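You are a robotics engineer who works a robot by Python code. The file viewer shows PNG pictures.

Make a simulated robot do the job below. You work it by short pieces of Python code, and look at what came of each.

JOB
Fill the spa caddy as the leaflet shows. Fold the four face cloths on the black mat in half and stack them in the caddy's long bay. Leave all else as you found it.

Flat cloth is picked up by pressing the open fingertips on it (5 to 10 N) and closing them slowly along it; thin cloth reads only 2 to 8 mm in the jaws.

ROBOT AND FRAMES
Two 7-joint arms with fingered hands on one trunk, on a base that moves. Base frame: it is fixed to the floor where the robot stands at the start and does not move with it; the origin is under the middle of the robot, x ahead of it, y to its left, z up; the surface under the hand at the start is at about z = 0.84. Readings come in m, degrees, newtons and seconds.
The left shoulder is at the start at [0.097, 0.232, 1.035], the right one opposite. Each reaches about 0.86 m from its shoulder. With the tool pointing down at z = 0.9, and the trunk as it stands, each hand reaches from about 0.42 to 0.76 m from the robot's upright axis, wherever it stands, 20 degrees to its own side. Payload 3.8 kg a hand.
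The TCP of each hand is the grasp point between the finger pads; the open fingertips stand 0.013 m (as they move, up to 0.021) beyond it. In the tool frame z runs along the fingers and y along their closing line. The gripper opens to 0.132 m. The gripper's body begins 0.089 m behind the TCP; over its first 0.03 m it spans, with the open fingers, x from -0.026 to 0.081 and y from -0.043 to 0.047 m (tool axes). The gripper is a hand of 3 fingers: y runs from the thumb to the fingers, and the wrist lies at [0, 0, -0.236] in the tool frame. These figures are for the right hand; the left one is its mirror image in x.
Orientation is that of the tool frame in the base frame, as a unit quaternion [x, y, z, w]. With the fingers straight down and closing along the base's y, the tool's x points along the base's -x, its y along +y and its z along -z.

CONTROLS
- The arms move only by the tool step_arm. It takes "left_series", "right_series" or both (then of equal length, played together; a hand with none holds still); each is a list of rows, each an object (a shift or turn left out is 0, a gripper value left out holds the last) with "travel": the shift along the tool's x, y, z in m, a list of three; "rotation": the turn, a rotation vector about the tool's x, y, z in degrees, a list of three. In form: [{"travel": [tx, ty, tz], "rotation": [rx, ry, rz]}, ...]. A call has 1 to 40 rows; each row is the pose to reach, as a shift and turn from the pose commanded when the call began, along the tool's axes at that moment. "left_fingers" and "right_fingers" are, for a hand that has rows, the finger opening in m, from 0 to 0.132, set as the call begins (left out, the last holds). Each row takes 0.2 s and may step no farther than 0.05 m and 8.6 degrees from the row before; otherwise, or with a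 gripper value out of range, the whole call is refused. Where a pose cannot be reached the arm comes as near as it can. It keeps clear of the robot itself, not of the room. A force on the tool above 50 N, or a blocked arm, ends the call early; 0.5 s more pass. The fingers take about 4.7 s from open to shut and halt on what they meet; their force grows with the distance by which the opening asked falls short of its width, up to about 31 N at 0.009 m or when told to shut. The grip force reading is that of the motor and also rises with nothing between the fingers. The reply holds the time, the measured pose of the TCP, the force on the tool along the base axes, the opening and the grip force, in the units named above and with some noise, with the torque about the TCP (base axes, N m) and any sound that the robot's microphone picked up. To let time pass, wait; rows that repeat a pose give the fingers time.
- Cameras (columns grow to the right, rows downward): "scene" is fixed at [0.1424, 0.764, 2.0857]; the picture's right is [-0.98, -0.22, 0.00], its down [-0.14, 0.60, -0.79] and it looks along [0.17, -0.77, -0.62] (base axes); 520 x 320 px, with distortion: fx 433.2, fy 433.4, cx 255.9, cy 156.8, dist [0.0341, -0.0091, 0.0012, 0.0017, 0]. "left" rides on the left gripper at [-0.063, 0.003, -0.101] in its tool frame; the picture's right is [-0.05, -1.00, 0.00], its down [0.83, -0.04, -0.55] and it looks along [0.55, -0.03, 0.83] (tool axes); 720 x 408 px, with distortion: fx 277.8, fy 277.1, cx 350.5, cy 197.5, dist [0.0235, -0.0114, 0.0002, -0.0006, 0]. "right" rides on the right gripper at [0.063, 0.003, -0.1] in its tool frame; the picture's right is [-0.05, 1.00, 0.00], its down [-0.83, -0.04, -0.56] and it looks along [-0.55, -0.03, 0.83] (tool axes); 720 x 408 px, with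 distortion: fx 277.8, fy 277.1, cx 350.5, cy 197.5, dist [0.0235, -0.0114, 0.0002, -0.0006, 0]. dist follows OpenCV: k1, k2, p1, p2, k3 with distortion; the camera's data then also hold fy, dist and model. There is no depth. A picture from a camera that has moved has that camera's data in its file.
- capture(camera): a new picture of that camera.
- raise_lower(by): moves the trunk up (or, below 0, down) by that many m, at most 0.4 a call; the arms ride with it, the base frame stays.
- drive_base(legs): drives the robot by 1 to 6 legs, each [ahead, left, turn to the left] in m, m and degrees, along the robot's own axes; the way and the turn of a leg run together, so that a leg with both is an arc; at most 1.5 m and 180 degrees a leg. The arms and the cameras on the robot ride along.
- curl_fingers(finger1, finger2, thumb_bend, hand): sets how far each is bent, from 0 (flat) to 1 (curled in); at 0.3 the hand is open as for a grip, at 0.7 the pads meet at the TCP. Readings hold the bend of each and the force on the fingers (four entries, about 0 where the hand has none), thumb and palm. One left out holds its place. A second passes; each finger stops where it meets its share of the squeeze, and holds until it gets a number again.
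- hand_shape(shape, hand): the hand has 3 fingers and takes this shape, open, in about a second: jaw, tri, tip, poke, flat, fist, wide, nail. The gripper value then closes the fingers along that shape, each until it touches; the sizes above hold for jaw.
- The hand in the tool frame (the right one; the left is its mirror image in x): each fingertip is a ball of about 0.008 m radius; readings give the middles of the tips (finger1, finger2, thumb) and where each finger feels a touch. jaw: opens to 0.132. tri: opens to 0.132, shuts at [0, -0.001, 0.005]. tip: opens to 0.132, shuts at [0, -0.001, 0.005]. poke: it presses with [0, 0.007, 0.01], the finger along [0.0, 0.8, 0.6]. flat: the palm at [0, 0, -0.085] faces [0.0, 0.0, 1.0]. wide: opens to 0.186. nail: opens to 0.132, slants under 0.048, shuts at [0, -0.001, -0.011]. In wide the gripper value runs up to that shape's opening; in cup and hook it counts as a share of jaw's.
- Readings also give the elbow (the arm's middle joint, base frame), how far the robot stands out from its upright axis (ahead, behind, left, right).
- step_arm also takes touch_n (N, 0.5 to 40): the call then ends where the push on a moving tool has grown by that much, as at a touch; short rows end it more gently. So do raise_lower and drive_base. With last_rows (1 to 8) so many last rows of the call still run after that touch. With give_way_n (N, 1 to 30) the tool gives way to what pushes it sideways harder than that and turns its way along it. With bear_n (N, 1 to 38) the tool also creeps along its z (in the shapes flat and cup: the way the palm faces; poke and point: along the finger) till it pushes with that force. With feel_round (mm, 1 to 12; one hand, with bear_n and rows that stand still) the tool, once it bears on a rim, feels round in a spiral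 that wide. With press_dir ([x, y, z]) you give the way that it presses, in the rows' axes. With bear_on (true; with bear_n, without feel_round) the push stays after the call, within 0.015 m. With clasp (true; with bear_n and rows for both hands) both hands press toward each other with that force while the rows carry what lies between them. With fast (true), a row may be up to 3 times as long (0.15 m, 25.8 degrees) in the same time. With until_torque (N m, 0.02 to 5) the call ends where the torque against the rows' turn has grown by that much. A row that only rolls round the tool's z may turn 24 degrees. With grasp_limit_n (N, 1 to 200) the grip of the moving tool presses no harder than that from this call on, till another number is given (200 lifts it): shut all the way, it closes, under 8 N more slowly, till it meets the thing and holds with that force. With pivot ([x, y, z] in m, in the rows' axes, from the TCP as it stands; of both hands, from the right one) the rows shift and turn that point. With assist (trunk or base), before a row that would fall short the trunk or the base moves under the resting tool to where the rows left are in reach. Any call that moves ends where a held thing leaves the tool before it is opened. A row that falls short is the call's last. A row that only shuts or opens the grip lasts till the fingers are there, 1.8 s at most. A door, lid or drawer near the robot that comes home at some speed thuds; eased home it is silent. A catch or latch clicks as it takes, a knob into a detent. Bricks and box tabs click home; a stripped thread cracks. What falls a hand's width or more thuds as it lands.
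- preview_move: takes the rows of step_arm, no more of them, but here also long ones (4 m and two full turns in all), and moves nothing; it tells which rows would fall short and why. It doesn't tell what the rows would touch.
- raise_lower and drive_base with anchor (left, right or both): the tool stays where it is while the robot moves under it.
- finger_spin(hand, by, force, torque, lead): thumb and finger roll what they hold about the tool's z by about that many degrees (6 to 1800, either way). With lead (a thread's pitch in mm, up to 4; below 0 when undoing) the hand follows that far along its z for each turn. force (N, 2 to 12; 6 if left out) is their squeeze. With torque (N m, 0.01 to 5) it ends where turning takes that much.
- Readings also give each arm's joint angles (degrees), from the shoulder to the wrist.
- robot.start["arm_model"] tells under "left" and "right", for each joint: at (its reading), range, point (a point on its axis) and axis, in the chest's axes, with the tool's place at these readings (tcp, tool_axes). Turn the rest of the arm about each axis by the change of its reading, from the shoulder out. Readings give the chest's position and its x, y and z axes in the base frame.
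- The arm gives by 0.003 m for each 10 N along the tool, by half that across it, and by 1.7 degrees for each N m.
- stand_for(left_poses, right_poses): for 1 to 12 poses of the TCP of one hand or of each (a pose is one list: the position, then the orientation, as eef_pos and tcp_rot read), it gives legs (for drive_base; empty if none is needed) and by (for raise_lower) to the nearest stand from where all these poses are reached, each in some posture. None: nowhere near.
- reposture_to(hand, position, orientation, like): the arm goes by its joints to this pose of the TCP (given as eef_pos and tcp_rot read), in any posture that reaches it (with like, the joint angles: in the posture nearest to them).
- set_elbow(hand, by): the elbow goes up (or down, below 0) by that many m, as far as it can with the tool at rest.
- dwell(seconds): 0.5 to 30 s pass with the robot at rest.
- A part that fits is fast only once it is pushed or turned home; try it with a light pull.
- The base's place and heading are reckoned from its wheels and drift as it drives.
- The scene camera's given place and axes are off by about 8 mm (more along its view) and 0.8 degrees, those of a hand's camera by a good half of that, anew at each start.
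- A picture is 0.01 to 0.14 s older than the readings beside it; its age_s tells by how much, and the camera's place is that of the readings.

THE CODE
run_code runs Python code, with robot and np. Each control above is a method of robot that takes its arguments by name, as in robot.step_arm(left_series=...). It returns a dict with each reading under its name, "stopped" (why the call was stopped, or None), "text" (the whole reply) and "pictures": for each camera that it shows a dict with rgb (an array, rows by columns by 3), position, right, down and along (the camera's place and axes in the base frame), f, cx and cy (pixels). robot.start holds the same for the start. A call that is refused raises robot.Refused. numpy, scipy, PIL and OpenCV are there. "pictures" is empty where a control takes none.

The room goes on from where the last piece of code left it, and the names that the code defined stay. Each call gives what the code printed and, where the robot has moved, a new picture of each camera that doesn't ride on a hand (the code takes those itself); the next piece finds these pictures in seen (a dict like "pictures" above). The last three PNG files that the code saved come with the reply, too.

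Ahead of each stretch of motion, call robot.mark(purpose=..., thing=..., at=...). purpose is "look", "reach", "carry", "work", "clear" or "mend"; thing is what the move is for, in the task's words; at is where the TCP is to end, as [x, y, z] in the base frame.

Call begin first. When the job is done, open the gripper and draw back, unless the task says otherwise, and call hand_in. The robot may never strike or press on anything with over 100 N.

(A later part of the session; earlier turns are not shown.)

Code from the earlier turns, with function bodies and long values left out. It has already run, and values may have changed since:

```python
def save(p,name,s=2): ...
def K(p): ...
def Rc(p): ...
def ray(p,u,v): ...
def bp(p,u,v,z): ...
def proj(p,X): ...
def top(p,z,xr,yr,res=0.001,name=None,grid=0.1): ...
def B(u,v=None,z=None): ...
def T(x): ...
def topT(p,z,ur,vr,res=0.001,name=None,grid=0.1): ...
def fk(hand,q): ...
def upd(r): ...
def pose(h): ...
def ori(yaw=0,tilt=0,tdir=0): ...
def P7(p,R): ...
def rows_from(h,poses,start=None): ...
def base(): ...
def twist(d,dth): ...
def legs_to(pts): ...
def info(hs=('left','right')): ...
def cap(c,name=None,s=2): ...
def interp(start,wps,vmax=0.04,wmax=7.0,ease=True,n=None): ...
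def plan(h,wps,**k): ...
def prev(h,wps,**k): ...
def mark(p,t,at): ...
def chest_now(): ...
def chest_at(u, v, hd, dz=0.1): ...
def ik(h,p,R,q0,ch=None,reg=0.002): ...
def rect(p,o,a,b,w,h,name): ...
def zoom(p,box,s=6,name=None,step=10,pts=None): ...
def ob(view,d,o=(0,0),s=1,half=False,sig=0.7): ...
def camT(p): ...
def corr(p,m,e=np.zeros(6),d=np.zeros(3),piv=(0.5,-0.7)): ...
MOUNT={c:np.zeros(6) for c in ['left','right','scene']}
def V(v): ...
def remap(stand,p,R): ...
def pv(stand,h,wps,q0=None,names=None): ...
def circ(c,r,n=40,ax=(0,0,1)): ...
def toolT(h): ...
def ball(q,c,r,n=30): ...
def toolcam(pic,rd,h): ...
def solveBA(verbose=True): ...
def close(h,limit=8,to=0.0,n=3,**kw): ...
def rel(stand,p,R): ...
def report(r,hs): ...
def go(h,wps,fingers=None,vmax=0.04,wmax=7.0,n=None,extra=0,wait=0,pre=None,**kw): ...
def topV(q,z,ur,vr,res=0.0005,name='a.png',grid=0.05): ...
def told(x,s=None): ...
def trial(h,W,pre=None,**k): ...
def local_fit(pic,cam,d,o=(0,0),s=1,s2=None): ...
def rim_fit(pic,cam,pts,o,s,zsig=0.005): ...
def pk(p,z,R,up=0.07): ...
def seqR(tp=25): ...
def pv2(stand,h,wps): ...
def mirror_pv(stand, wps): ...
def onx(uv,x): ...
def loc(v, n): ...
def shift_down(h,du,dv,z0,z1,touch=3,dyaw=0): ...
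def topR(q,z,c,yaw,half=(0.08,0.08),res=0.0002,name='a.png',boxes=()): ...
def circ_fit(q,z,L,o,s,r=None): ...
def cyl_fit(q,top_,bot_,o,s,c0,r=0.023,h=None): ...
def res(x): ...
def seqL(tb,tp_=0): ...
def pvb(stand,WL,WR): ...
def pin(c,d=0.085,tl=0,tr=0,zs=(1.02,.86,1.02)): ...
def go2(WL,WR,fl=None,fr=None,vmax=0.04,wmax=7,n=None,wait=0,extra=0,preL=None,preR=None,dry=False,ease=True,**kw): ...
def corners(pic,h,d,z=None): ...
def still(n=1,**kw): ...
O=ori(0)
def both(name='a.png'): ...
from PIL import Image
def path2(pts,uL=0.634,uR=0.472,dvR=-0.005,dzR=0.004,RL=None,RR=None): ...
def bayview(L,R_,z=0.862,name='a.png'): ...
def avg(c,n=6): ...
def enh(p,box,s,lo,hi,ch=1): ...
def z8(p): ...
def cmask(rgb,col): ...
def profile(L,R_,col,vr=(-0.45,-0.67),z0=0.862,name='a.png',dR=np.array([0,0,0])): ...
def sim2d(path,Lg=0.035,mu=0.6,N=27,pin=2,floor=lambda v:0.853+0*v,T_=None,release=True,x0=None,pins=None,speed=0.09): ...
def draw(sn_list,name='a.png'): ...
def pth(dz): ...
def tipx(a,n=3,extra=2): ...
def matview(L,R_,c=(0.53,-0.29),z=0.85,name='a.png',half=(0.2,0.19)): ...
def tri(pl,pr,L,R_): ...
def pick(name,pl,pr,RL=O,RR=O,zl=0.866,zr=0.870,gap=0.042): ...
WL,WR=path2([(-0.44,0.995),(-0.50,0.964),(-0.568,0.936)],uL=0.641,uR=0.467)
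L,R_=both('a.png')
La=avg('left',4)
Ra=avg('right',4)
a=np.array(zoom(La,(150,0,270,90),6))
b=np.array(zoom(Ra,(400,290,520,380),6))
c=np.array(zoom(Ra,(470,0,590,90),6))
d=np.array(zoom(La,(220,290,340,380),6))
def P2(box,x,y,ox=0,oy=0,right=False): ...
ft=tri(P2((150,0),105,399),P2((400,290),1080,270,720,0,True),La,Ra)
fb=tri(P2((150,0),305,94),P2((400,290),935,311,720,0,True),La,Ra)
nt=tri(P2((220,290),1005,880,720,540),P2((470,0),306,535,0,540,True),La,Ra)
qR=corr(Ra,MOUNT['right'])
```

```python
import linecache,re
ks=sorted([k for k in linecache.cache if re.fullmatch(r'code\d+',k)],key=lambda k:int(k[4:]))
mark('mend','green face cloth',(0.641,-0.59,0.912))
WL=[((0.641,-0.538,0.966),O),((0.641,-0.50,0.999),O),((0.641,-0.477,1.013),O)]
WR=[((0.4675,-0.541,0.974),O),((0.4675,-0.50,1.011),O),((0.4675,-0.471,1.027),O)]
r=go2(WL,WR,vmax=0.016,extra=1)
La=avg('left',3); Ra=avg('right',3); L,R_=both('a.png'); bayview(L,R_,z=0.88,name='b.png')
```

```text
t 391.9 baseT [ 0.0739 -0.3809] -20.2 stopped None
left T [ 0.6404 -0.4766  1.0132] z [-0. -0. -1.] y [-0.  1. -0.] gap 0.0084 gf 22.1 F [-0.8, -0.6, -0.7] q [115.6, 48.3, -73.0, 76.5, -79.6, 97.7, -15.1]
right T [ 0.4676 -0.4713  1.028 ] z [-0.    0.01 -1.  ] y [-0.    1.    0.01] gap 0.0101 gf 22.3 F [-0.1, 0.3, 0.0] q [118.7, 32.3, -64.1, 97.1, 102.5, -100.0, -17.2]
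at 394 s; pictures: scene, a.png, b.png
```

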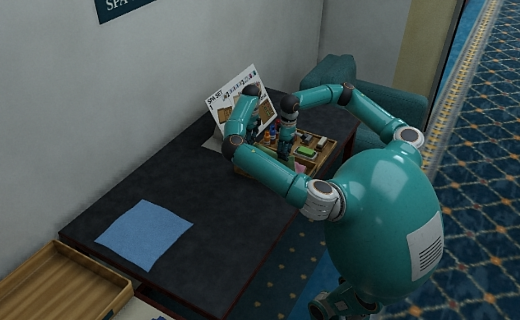

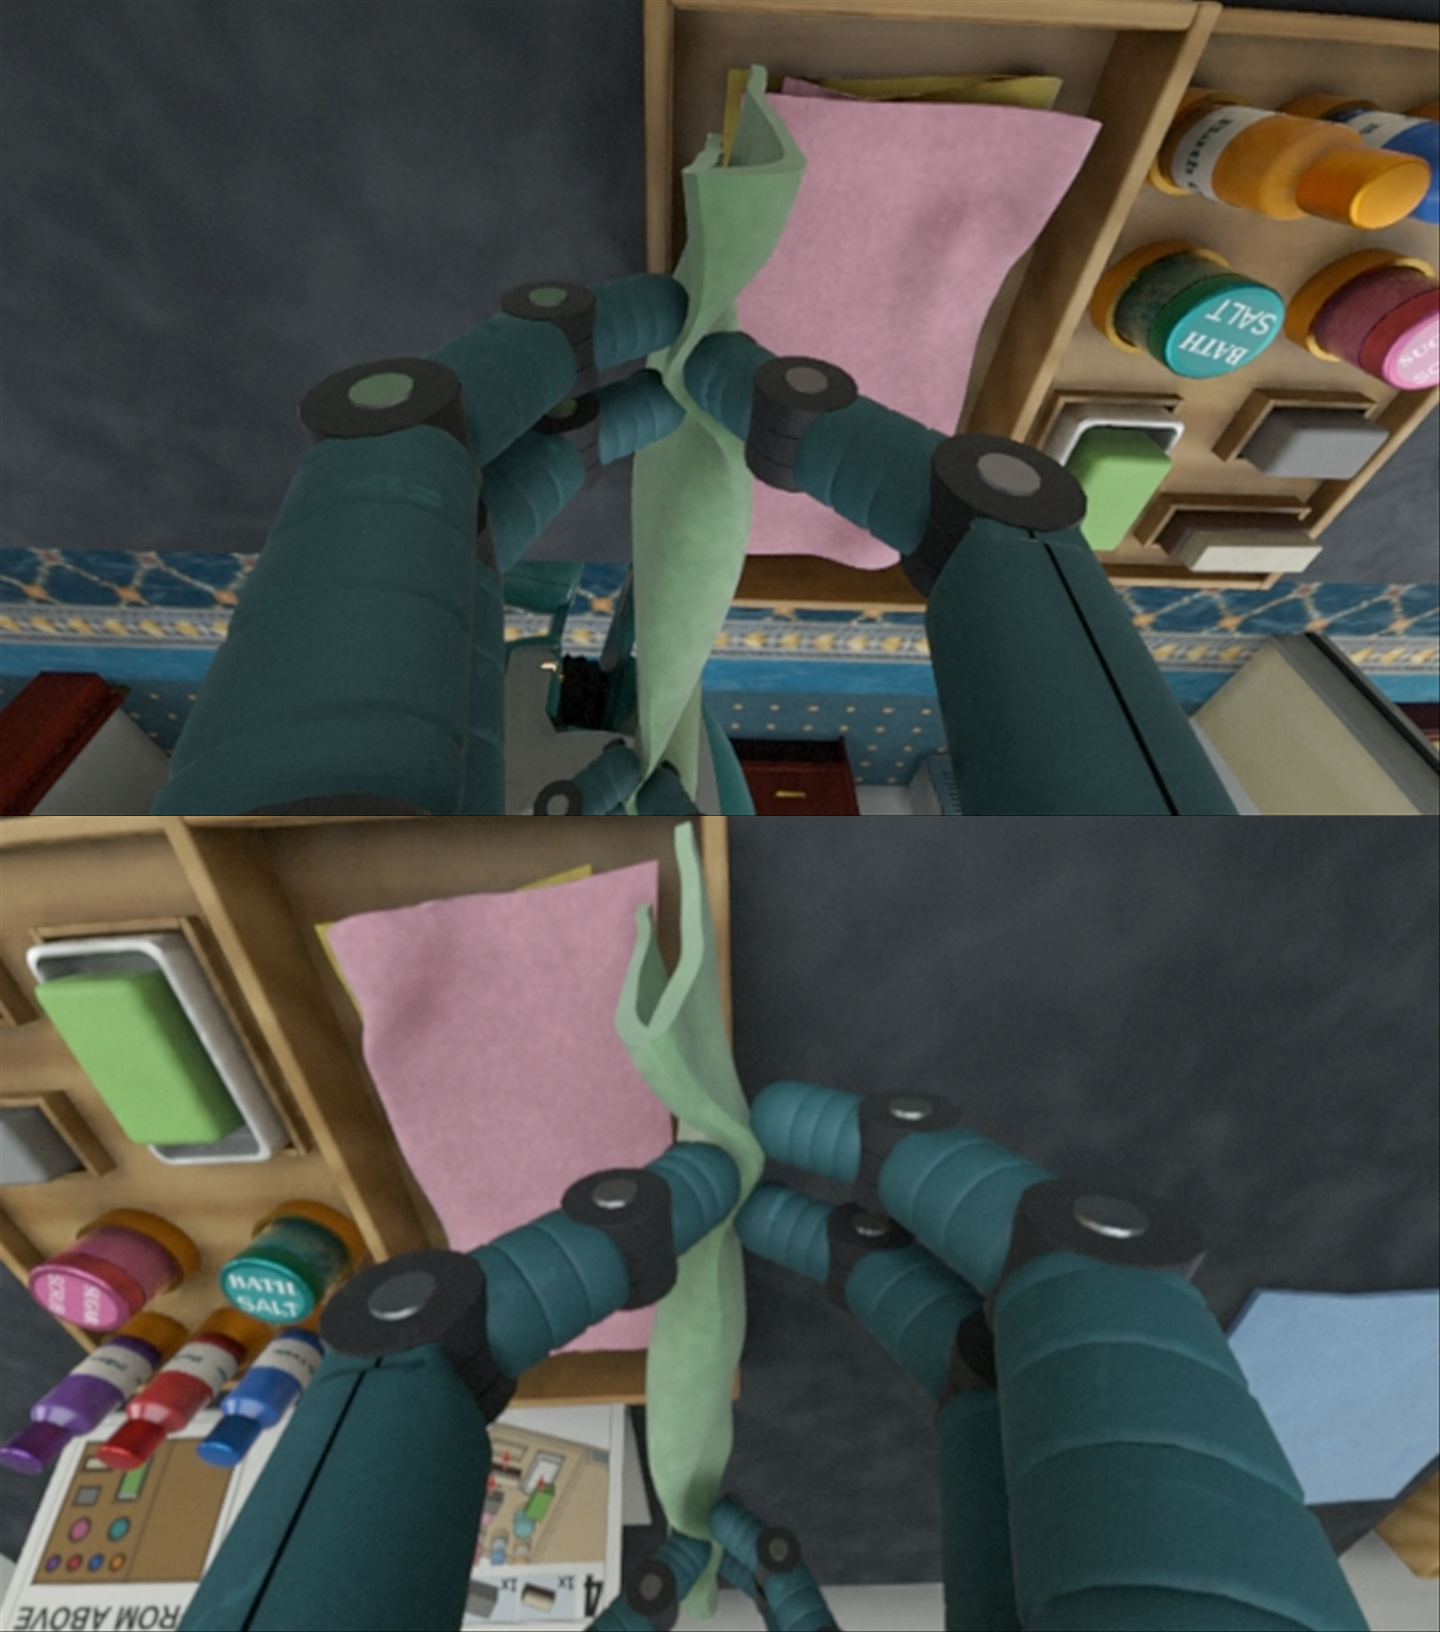

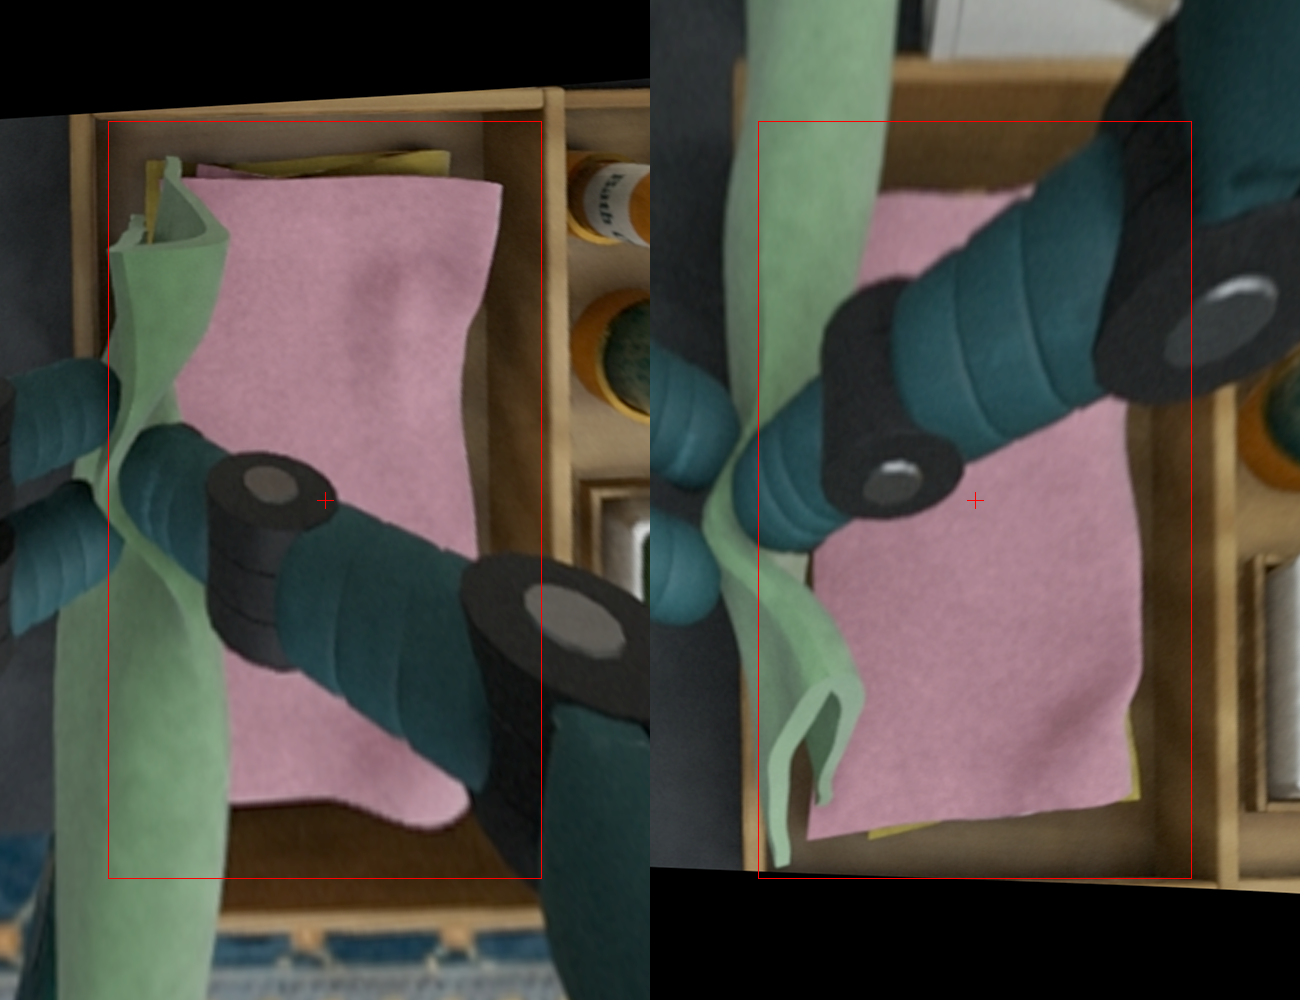

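```python
WL=[((0.641,-0.484,0.998),O),((0.641,-0.505,0.982),O),((0.641,-0.53,0.962),O)]
WR=[((0.4675,-0.479,1.005),O),((0.4675,-0.50,0.987),O),((0.4675,-0.527,0.967),O)]
r=go2(WL,WR,vmax=0.010,extra=1)
La=avg('left',3); Ra=avg('right',3); L,R_=both('a.png'); bayview(L,R_,z=0.88,name='b.png')
```

```text
t 396.4 baseT [ 0.0739 -0.3809] -20.2 stopped None
left T [ 0.6414 -0.5303  0.9623] z [ 0.01  0.   -1.  ] y [-0.  1.  0.] gap 0.0084 gf 21.7 F [-0.9, 0.0, -0.8] q [113.5, 38.3, -75.3, 68.1, -83.4, 93.3, -15.0]
right T [ 0.4677 -0.5277  0.967 ] z [ 0.  0. -1.] y [-0.  1.  0.] gap 0.0101 gf 21.8 F [-0.1, 0.6, 0.2] q [110.0, 39.7, -66.5, 104.4, 96.7, -96.6, -20.9]
at 396 s; pictures: scene, a.png, b.png
```

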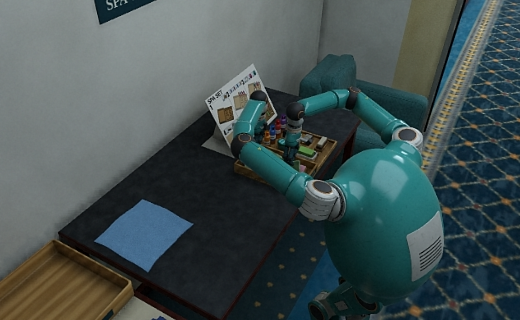

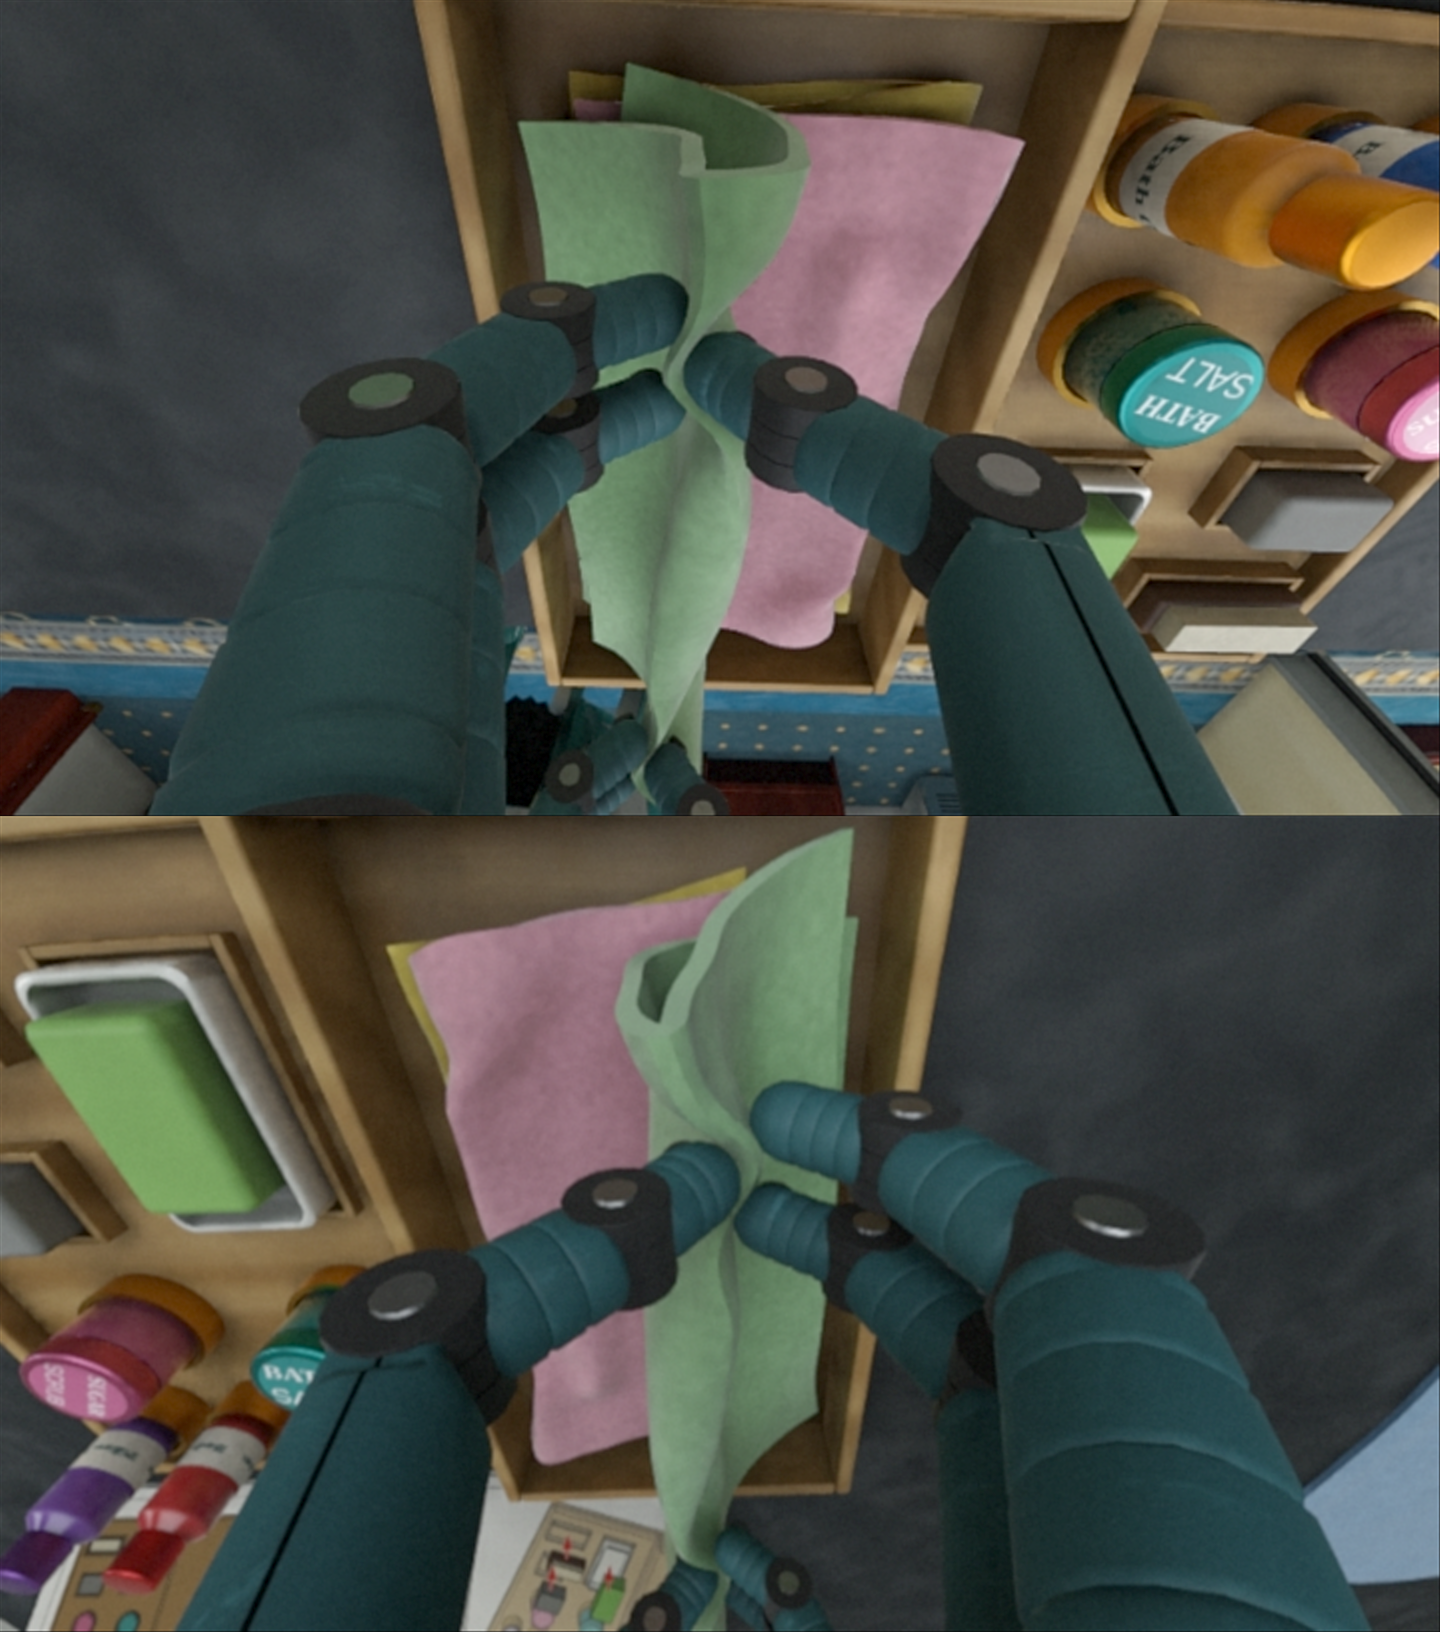

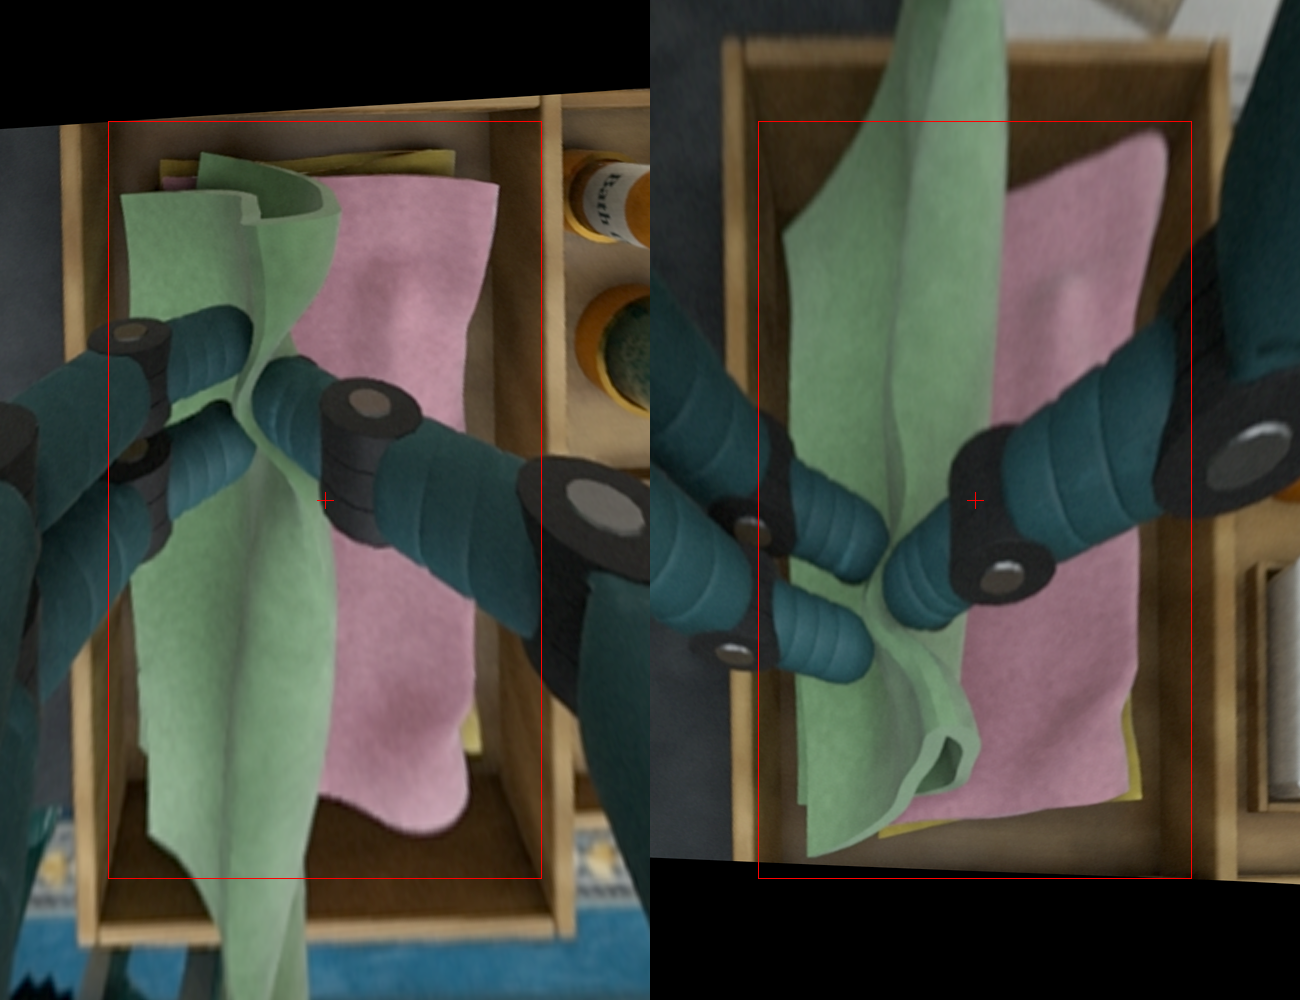

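```python
mark('carry','green face cloth',(0.64,-0.600,0.915))
WL=[((0.6405,-0.558,0.950),O),((0.640,-0.580,0.934),O),((0.6395,-0.599,0.916),O)]
WR=[((0.4675,-0.546,0.952),O),((0.4675,-0.564,0.936),O),((0.467,-0.583,0.918),O)]
r=go2(WL,WR,vmax=0.011,extra=1)
La=avg('left',3); Ra=avg('right',3); L,R_=both('a.png'); bayview(L,R_,z=0.882,name='b.png')
```

```text
t 398.9 baseT [ 0.0739 -0.3808] -20.2 stopped None
left T [ 0.6396 -0.5986  0.9157] z [-0. -0. -1.] y [ 0.  1. -0.] gap 0.0084 gf 22.3 F [-0.6, 0.0, -0.6] q [112.9, 23.3, -77.1, 49.0, -85.6, 89.8, -20.4]
right T [ 0.4662 -0.5828  0.9174] z [ 0.  0. -1.] y [-0.  1.  0.] gap 0.0101 gf 21.8 F [-0.1, 0.5, 0.1] q [102.5, 47.0, -68.3, 108.3, 91.5, -93.1, -26.6]
at 399 s; pictures: scene, a.png, b.png
```

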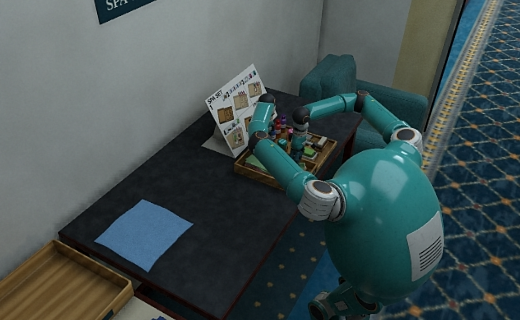

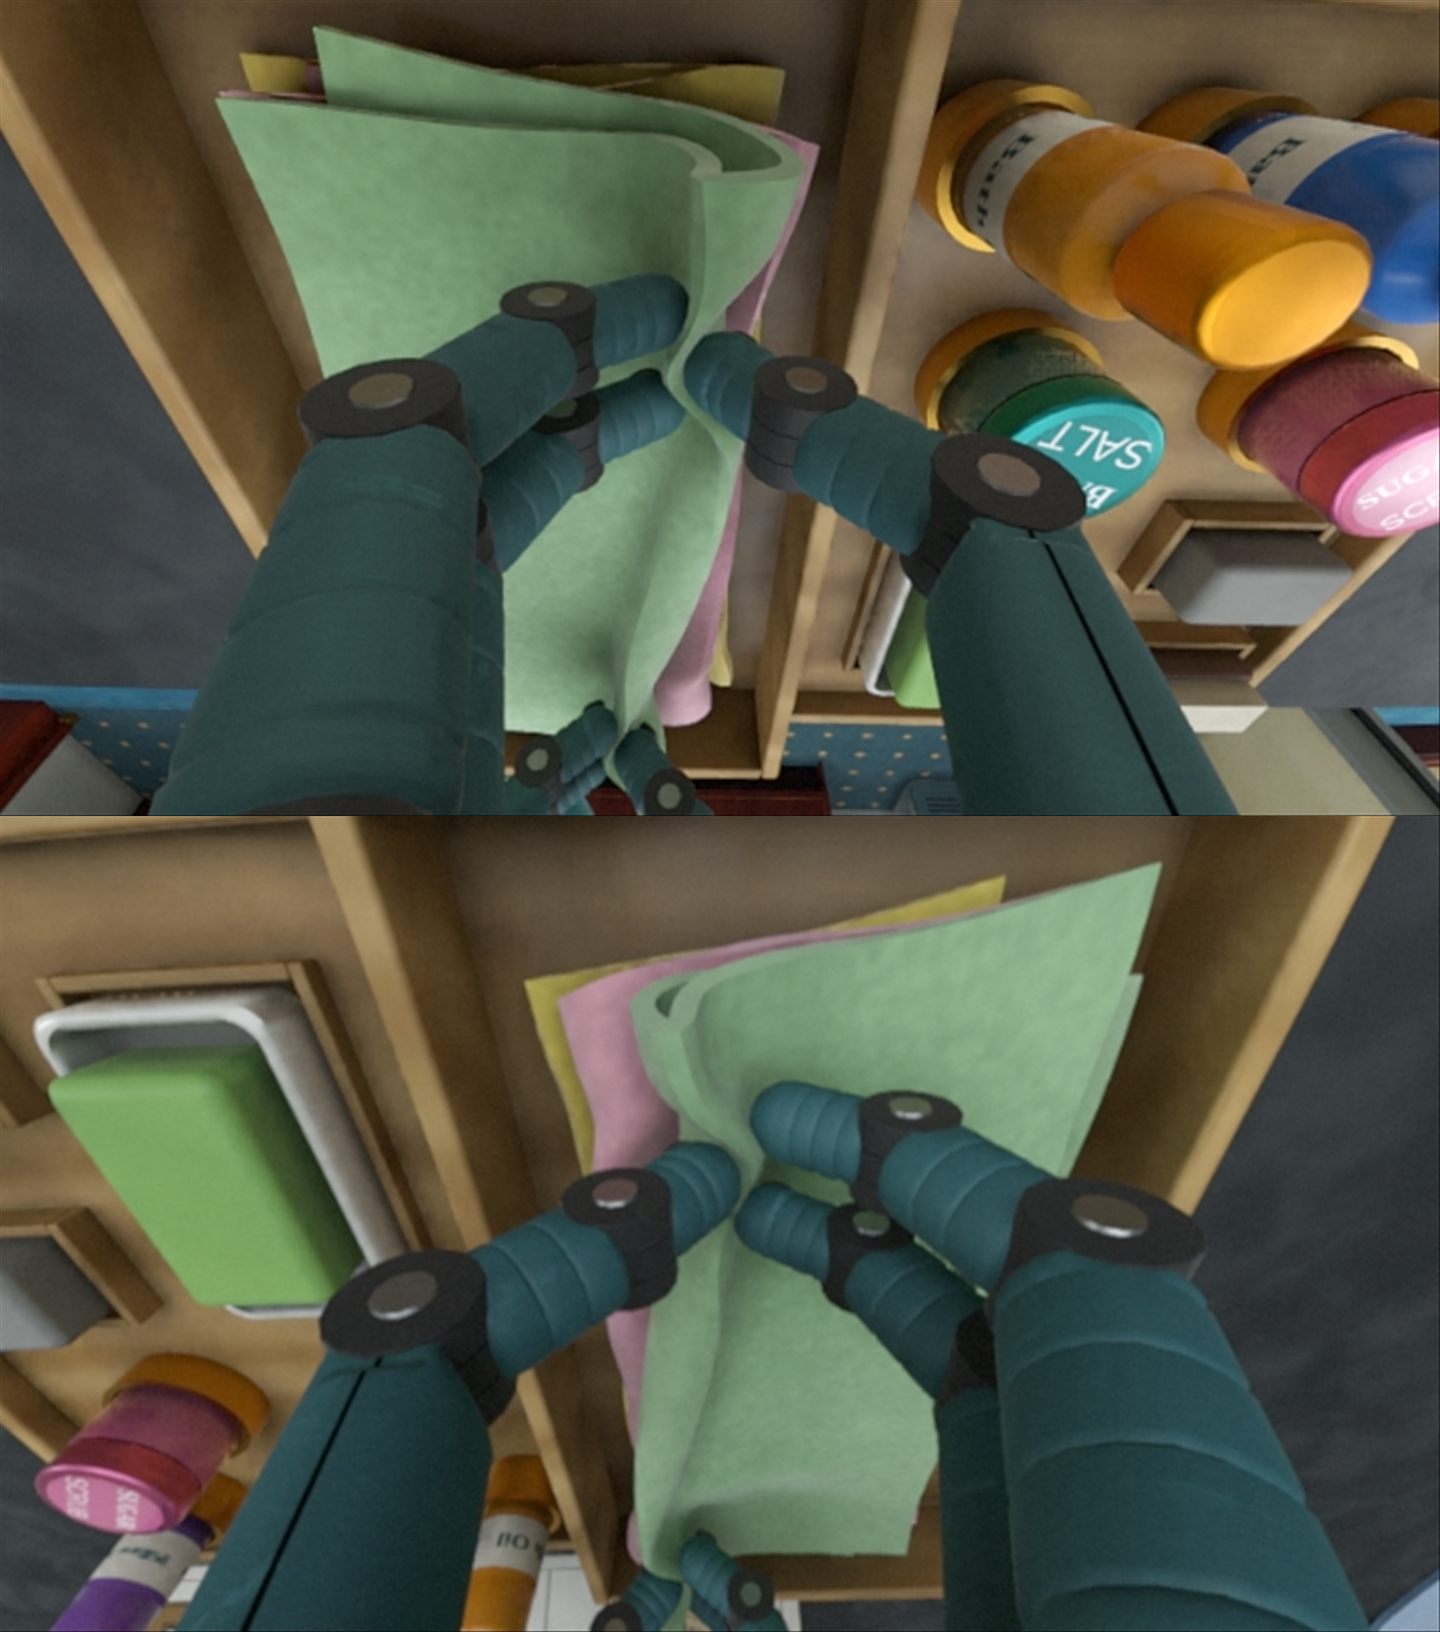

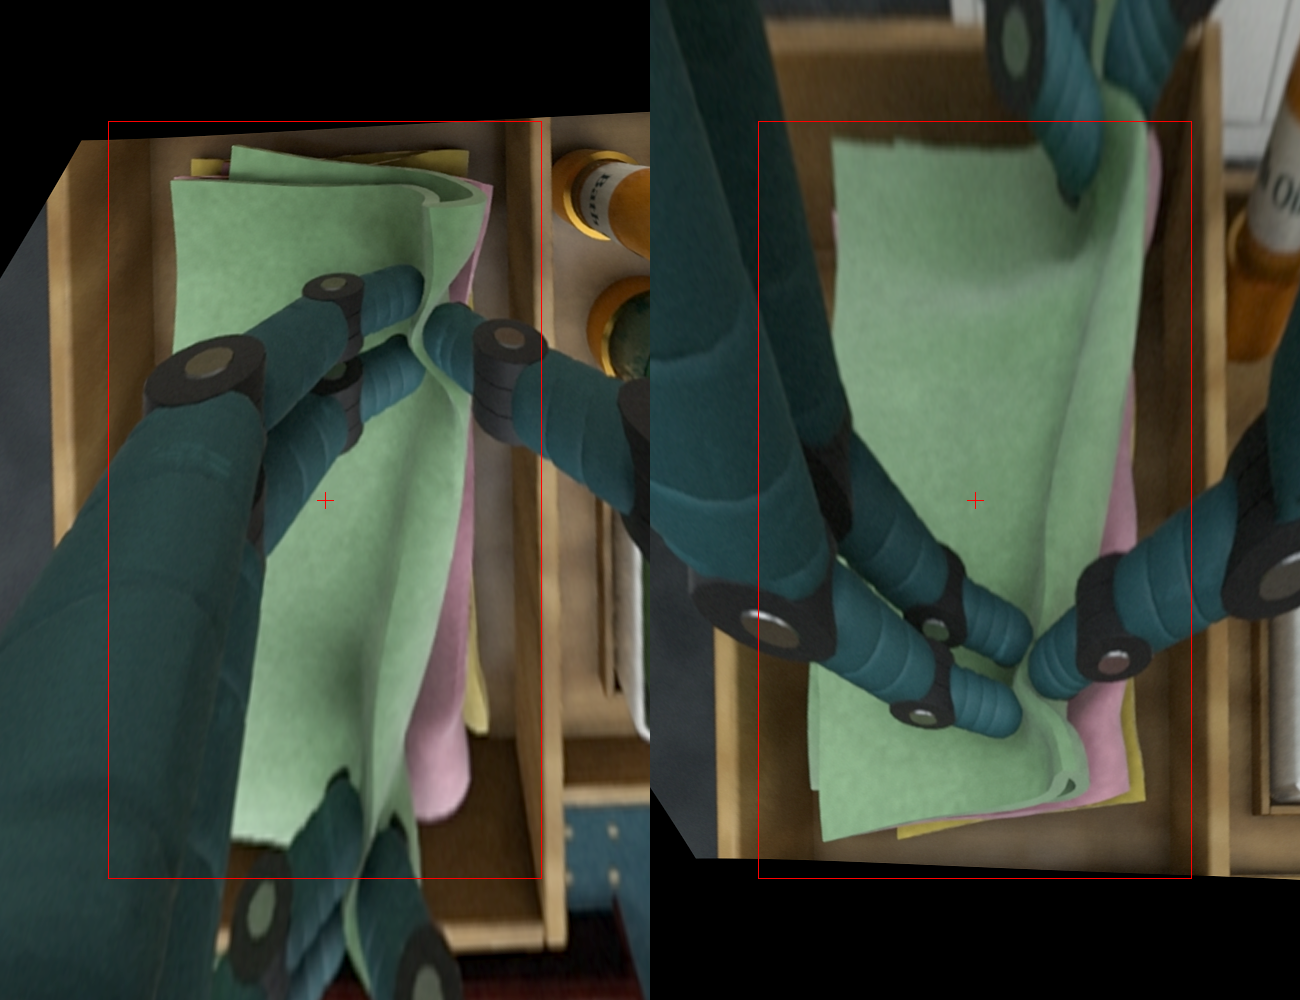

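```python
r=go2([((0.639,-0.603,0.911),O)],[((0.467,-0.590,0.910),O)],vmax=0.008)
mark('clear','green face cloth',(0.64,-0.53,1.0))
WL=[((0.64,-0.588,0.96),O),((0.64,-0.53,1.0),O)]; WR=[((0.467,-0.58,0.962),O),((0.466,-0.53,1.004),O)]
r=go2(WL,WR,fl=0.022,fr=0.022,wait=3,preL=[((0.639,-0.600,0.932),O)],preR=[((0.467,-0.589,0.932),O)],vmax=0.025)
La=avg('left'); Ra=avg('right'); L,R_=both('b.png'); bayview(L,R_,z=0.882); out=profile(La,Ra,'green',name='c.png',z0=0.882)
```

```text
t 400.0 baseT [ 0.0739 -0.3809] -20.2 stopped None
left T [ 0.6396 -0.6027  0.9111] z [ 0. -0. -1.] y [-0.  1. -0.] gap 0.0084 gf 22.4 F [-0.4, 0.1, -0.6] q [112.7, 22.5, -77.4, 48.4, -86.0, 89.1, -19.8]
right T [ 0.4677 -0.5903  0.9106] z [ 0.  0. -1.] y [0. 1. 0.] gap 0.0101 gf 21.4 F [-0.7, 0.6, 0.1] q [101.6, 47.8, -68.5, 108.2, 90.8, -92.6, -27.6]
t 403.5 baseT [ 0.0739 -0.3809] -20.2 stopped None
left T [ 0.6403 -0.5306  1.0001] z [ 0. -0. -1.] y [ 0.01  1.   -0.  ] gap 0.0223 gf 0.1 F [-0.1, -0.3, -0.8] q [116.6, 38.6, -73.7, 66.5, -81.7, 96.7, -16.1]
right T [ 0.466  -0.5296  1.0039] z [ 0. -0. -1.] y [-0.  1. -0.] gap 0.0214 gf 0.1 F [-0.4, 0.3, -0.1] q [113.4, 40.6, -64.3, 103.1, 100.5, -99.4, -21.2]
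at 403 s; pictures: scene, b.png, a.png, c.png
```

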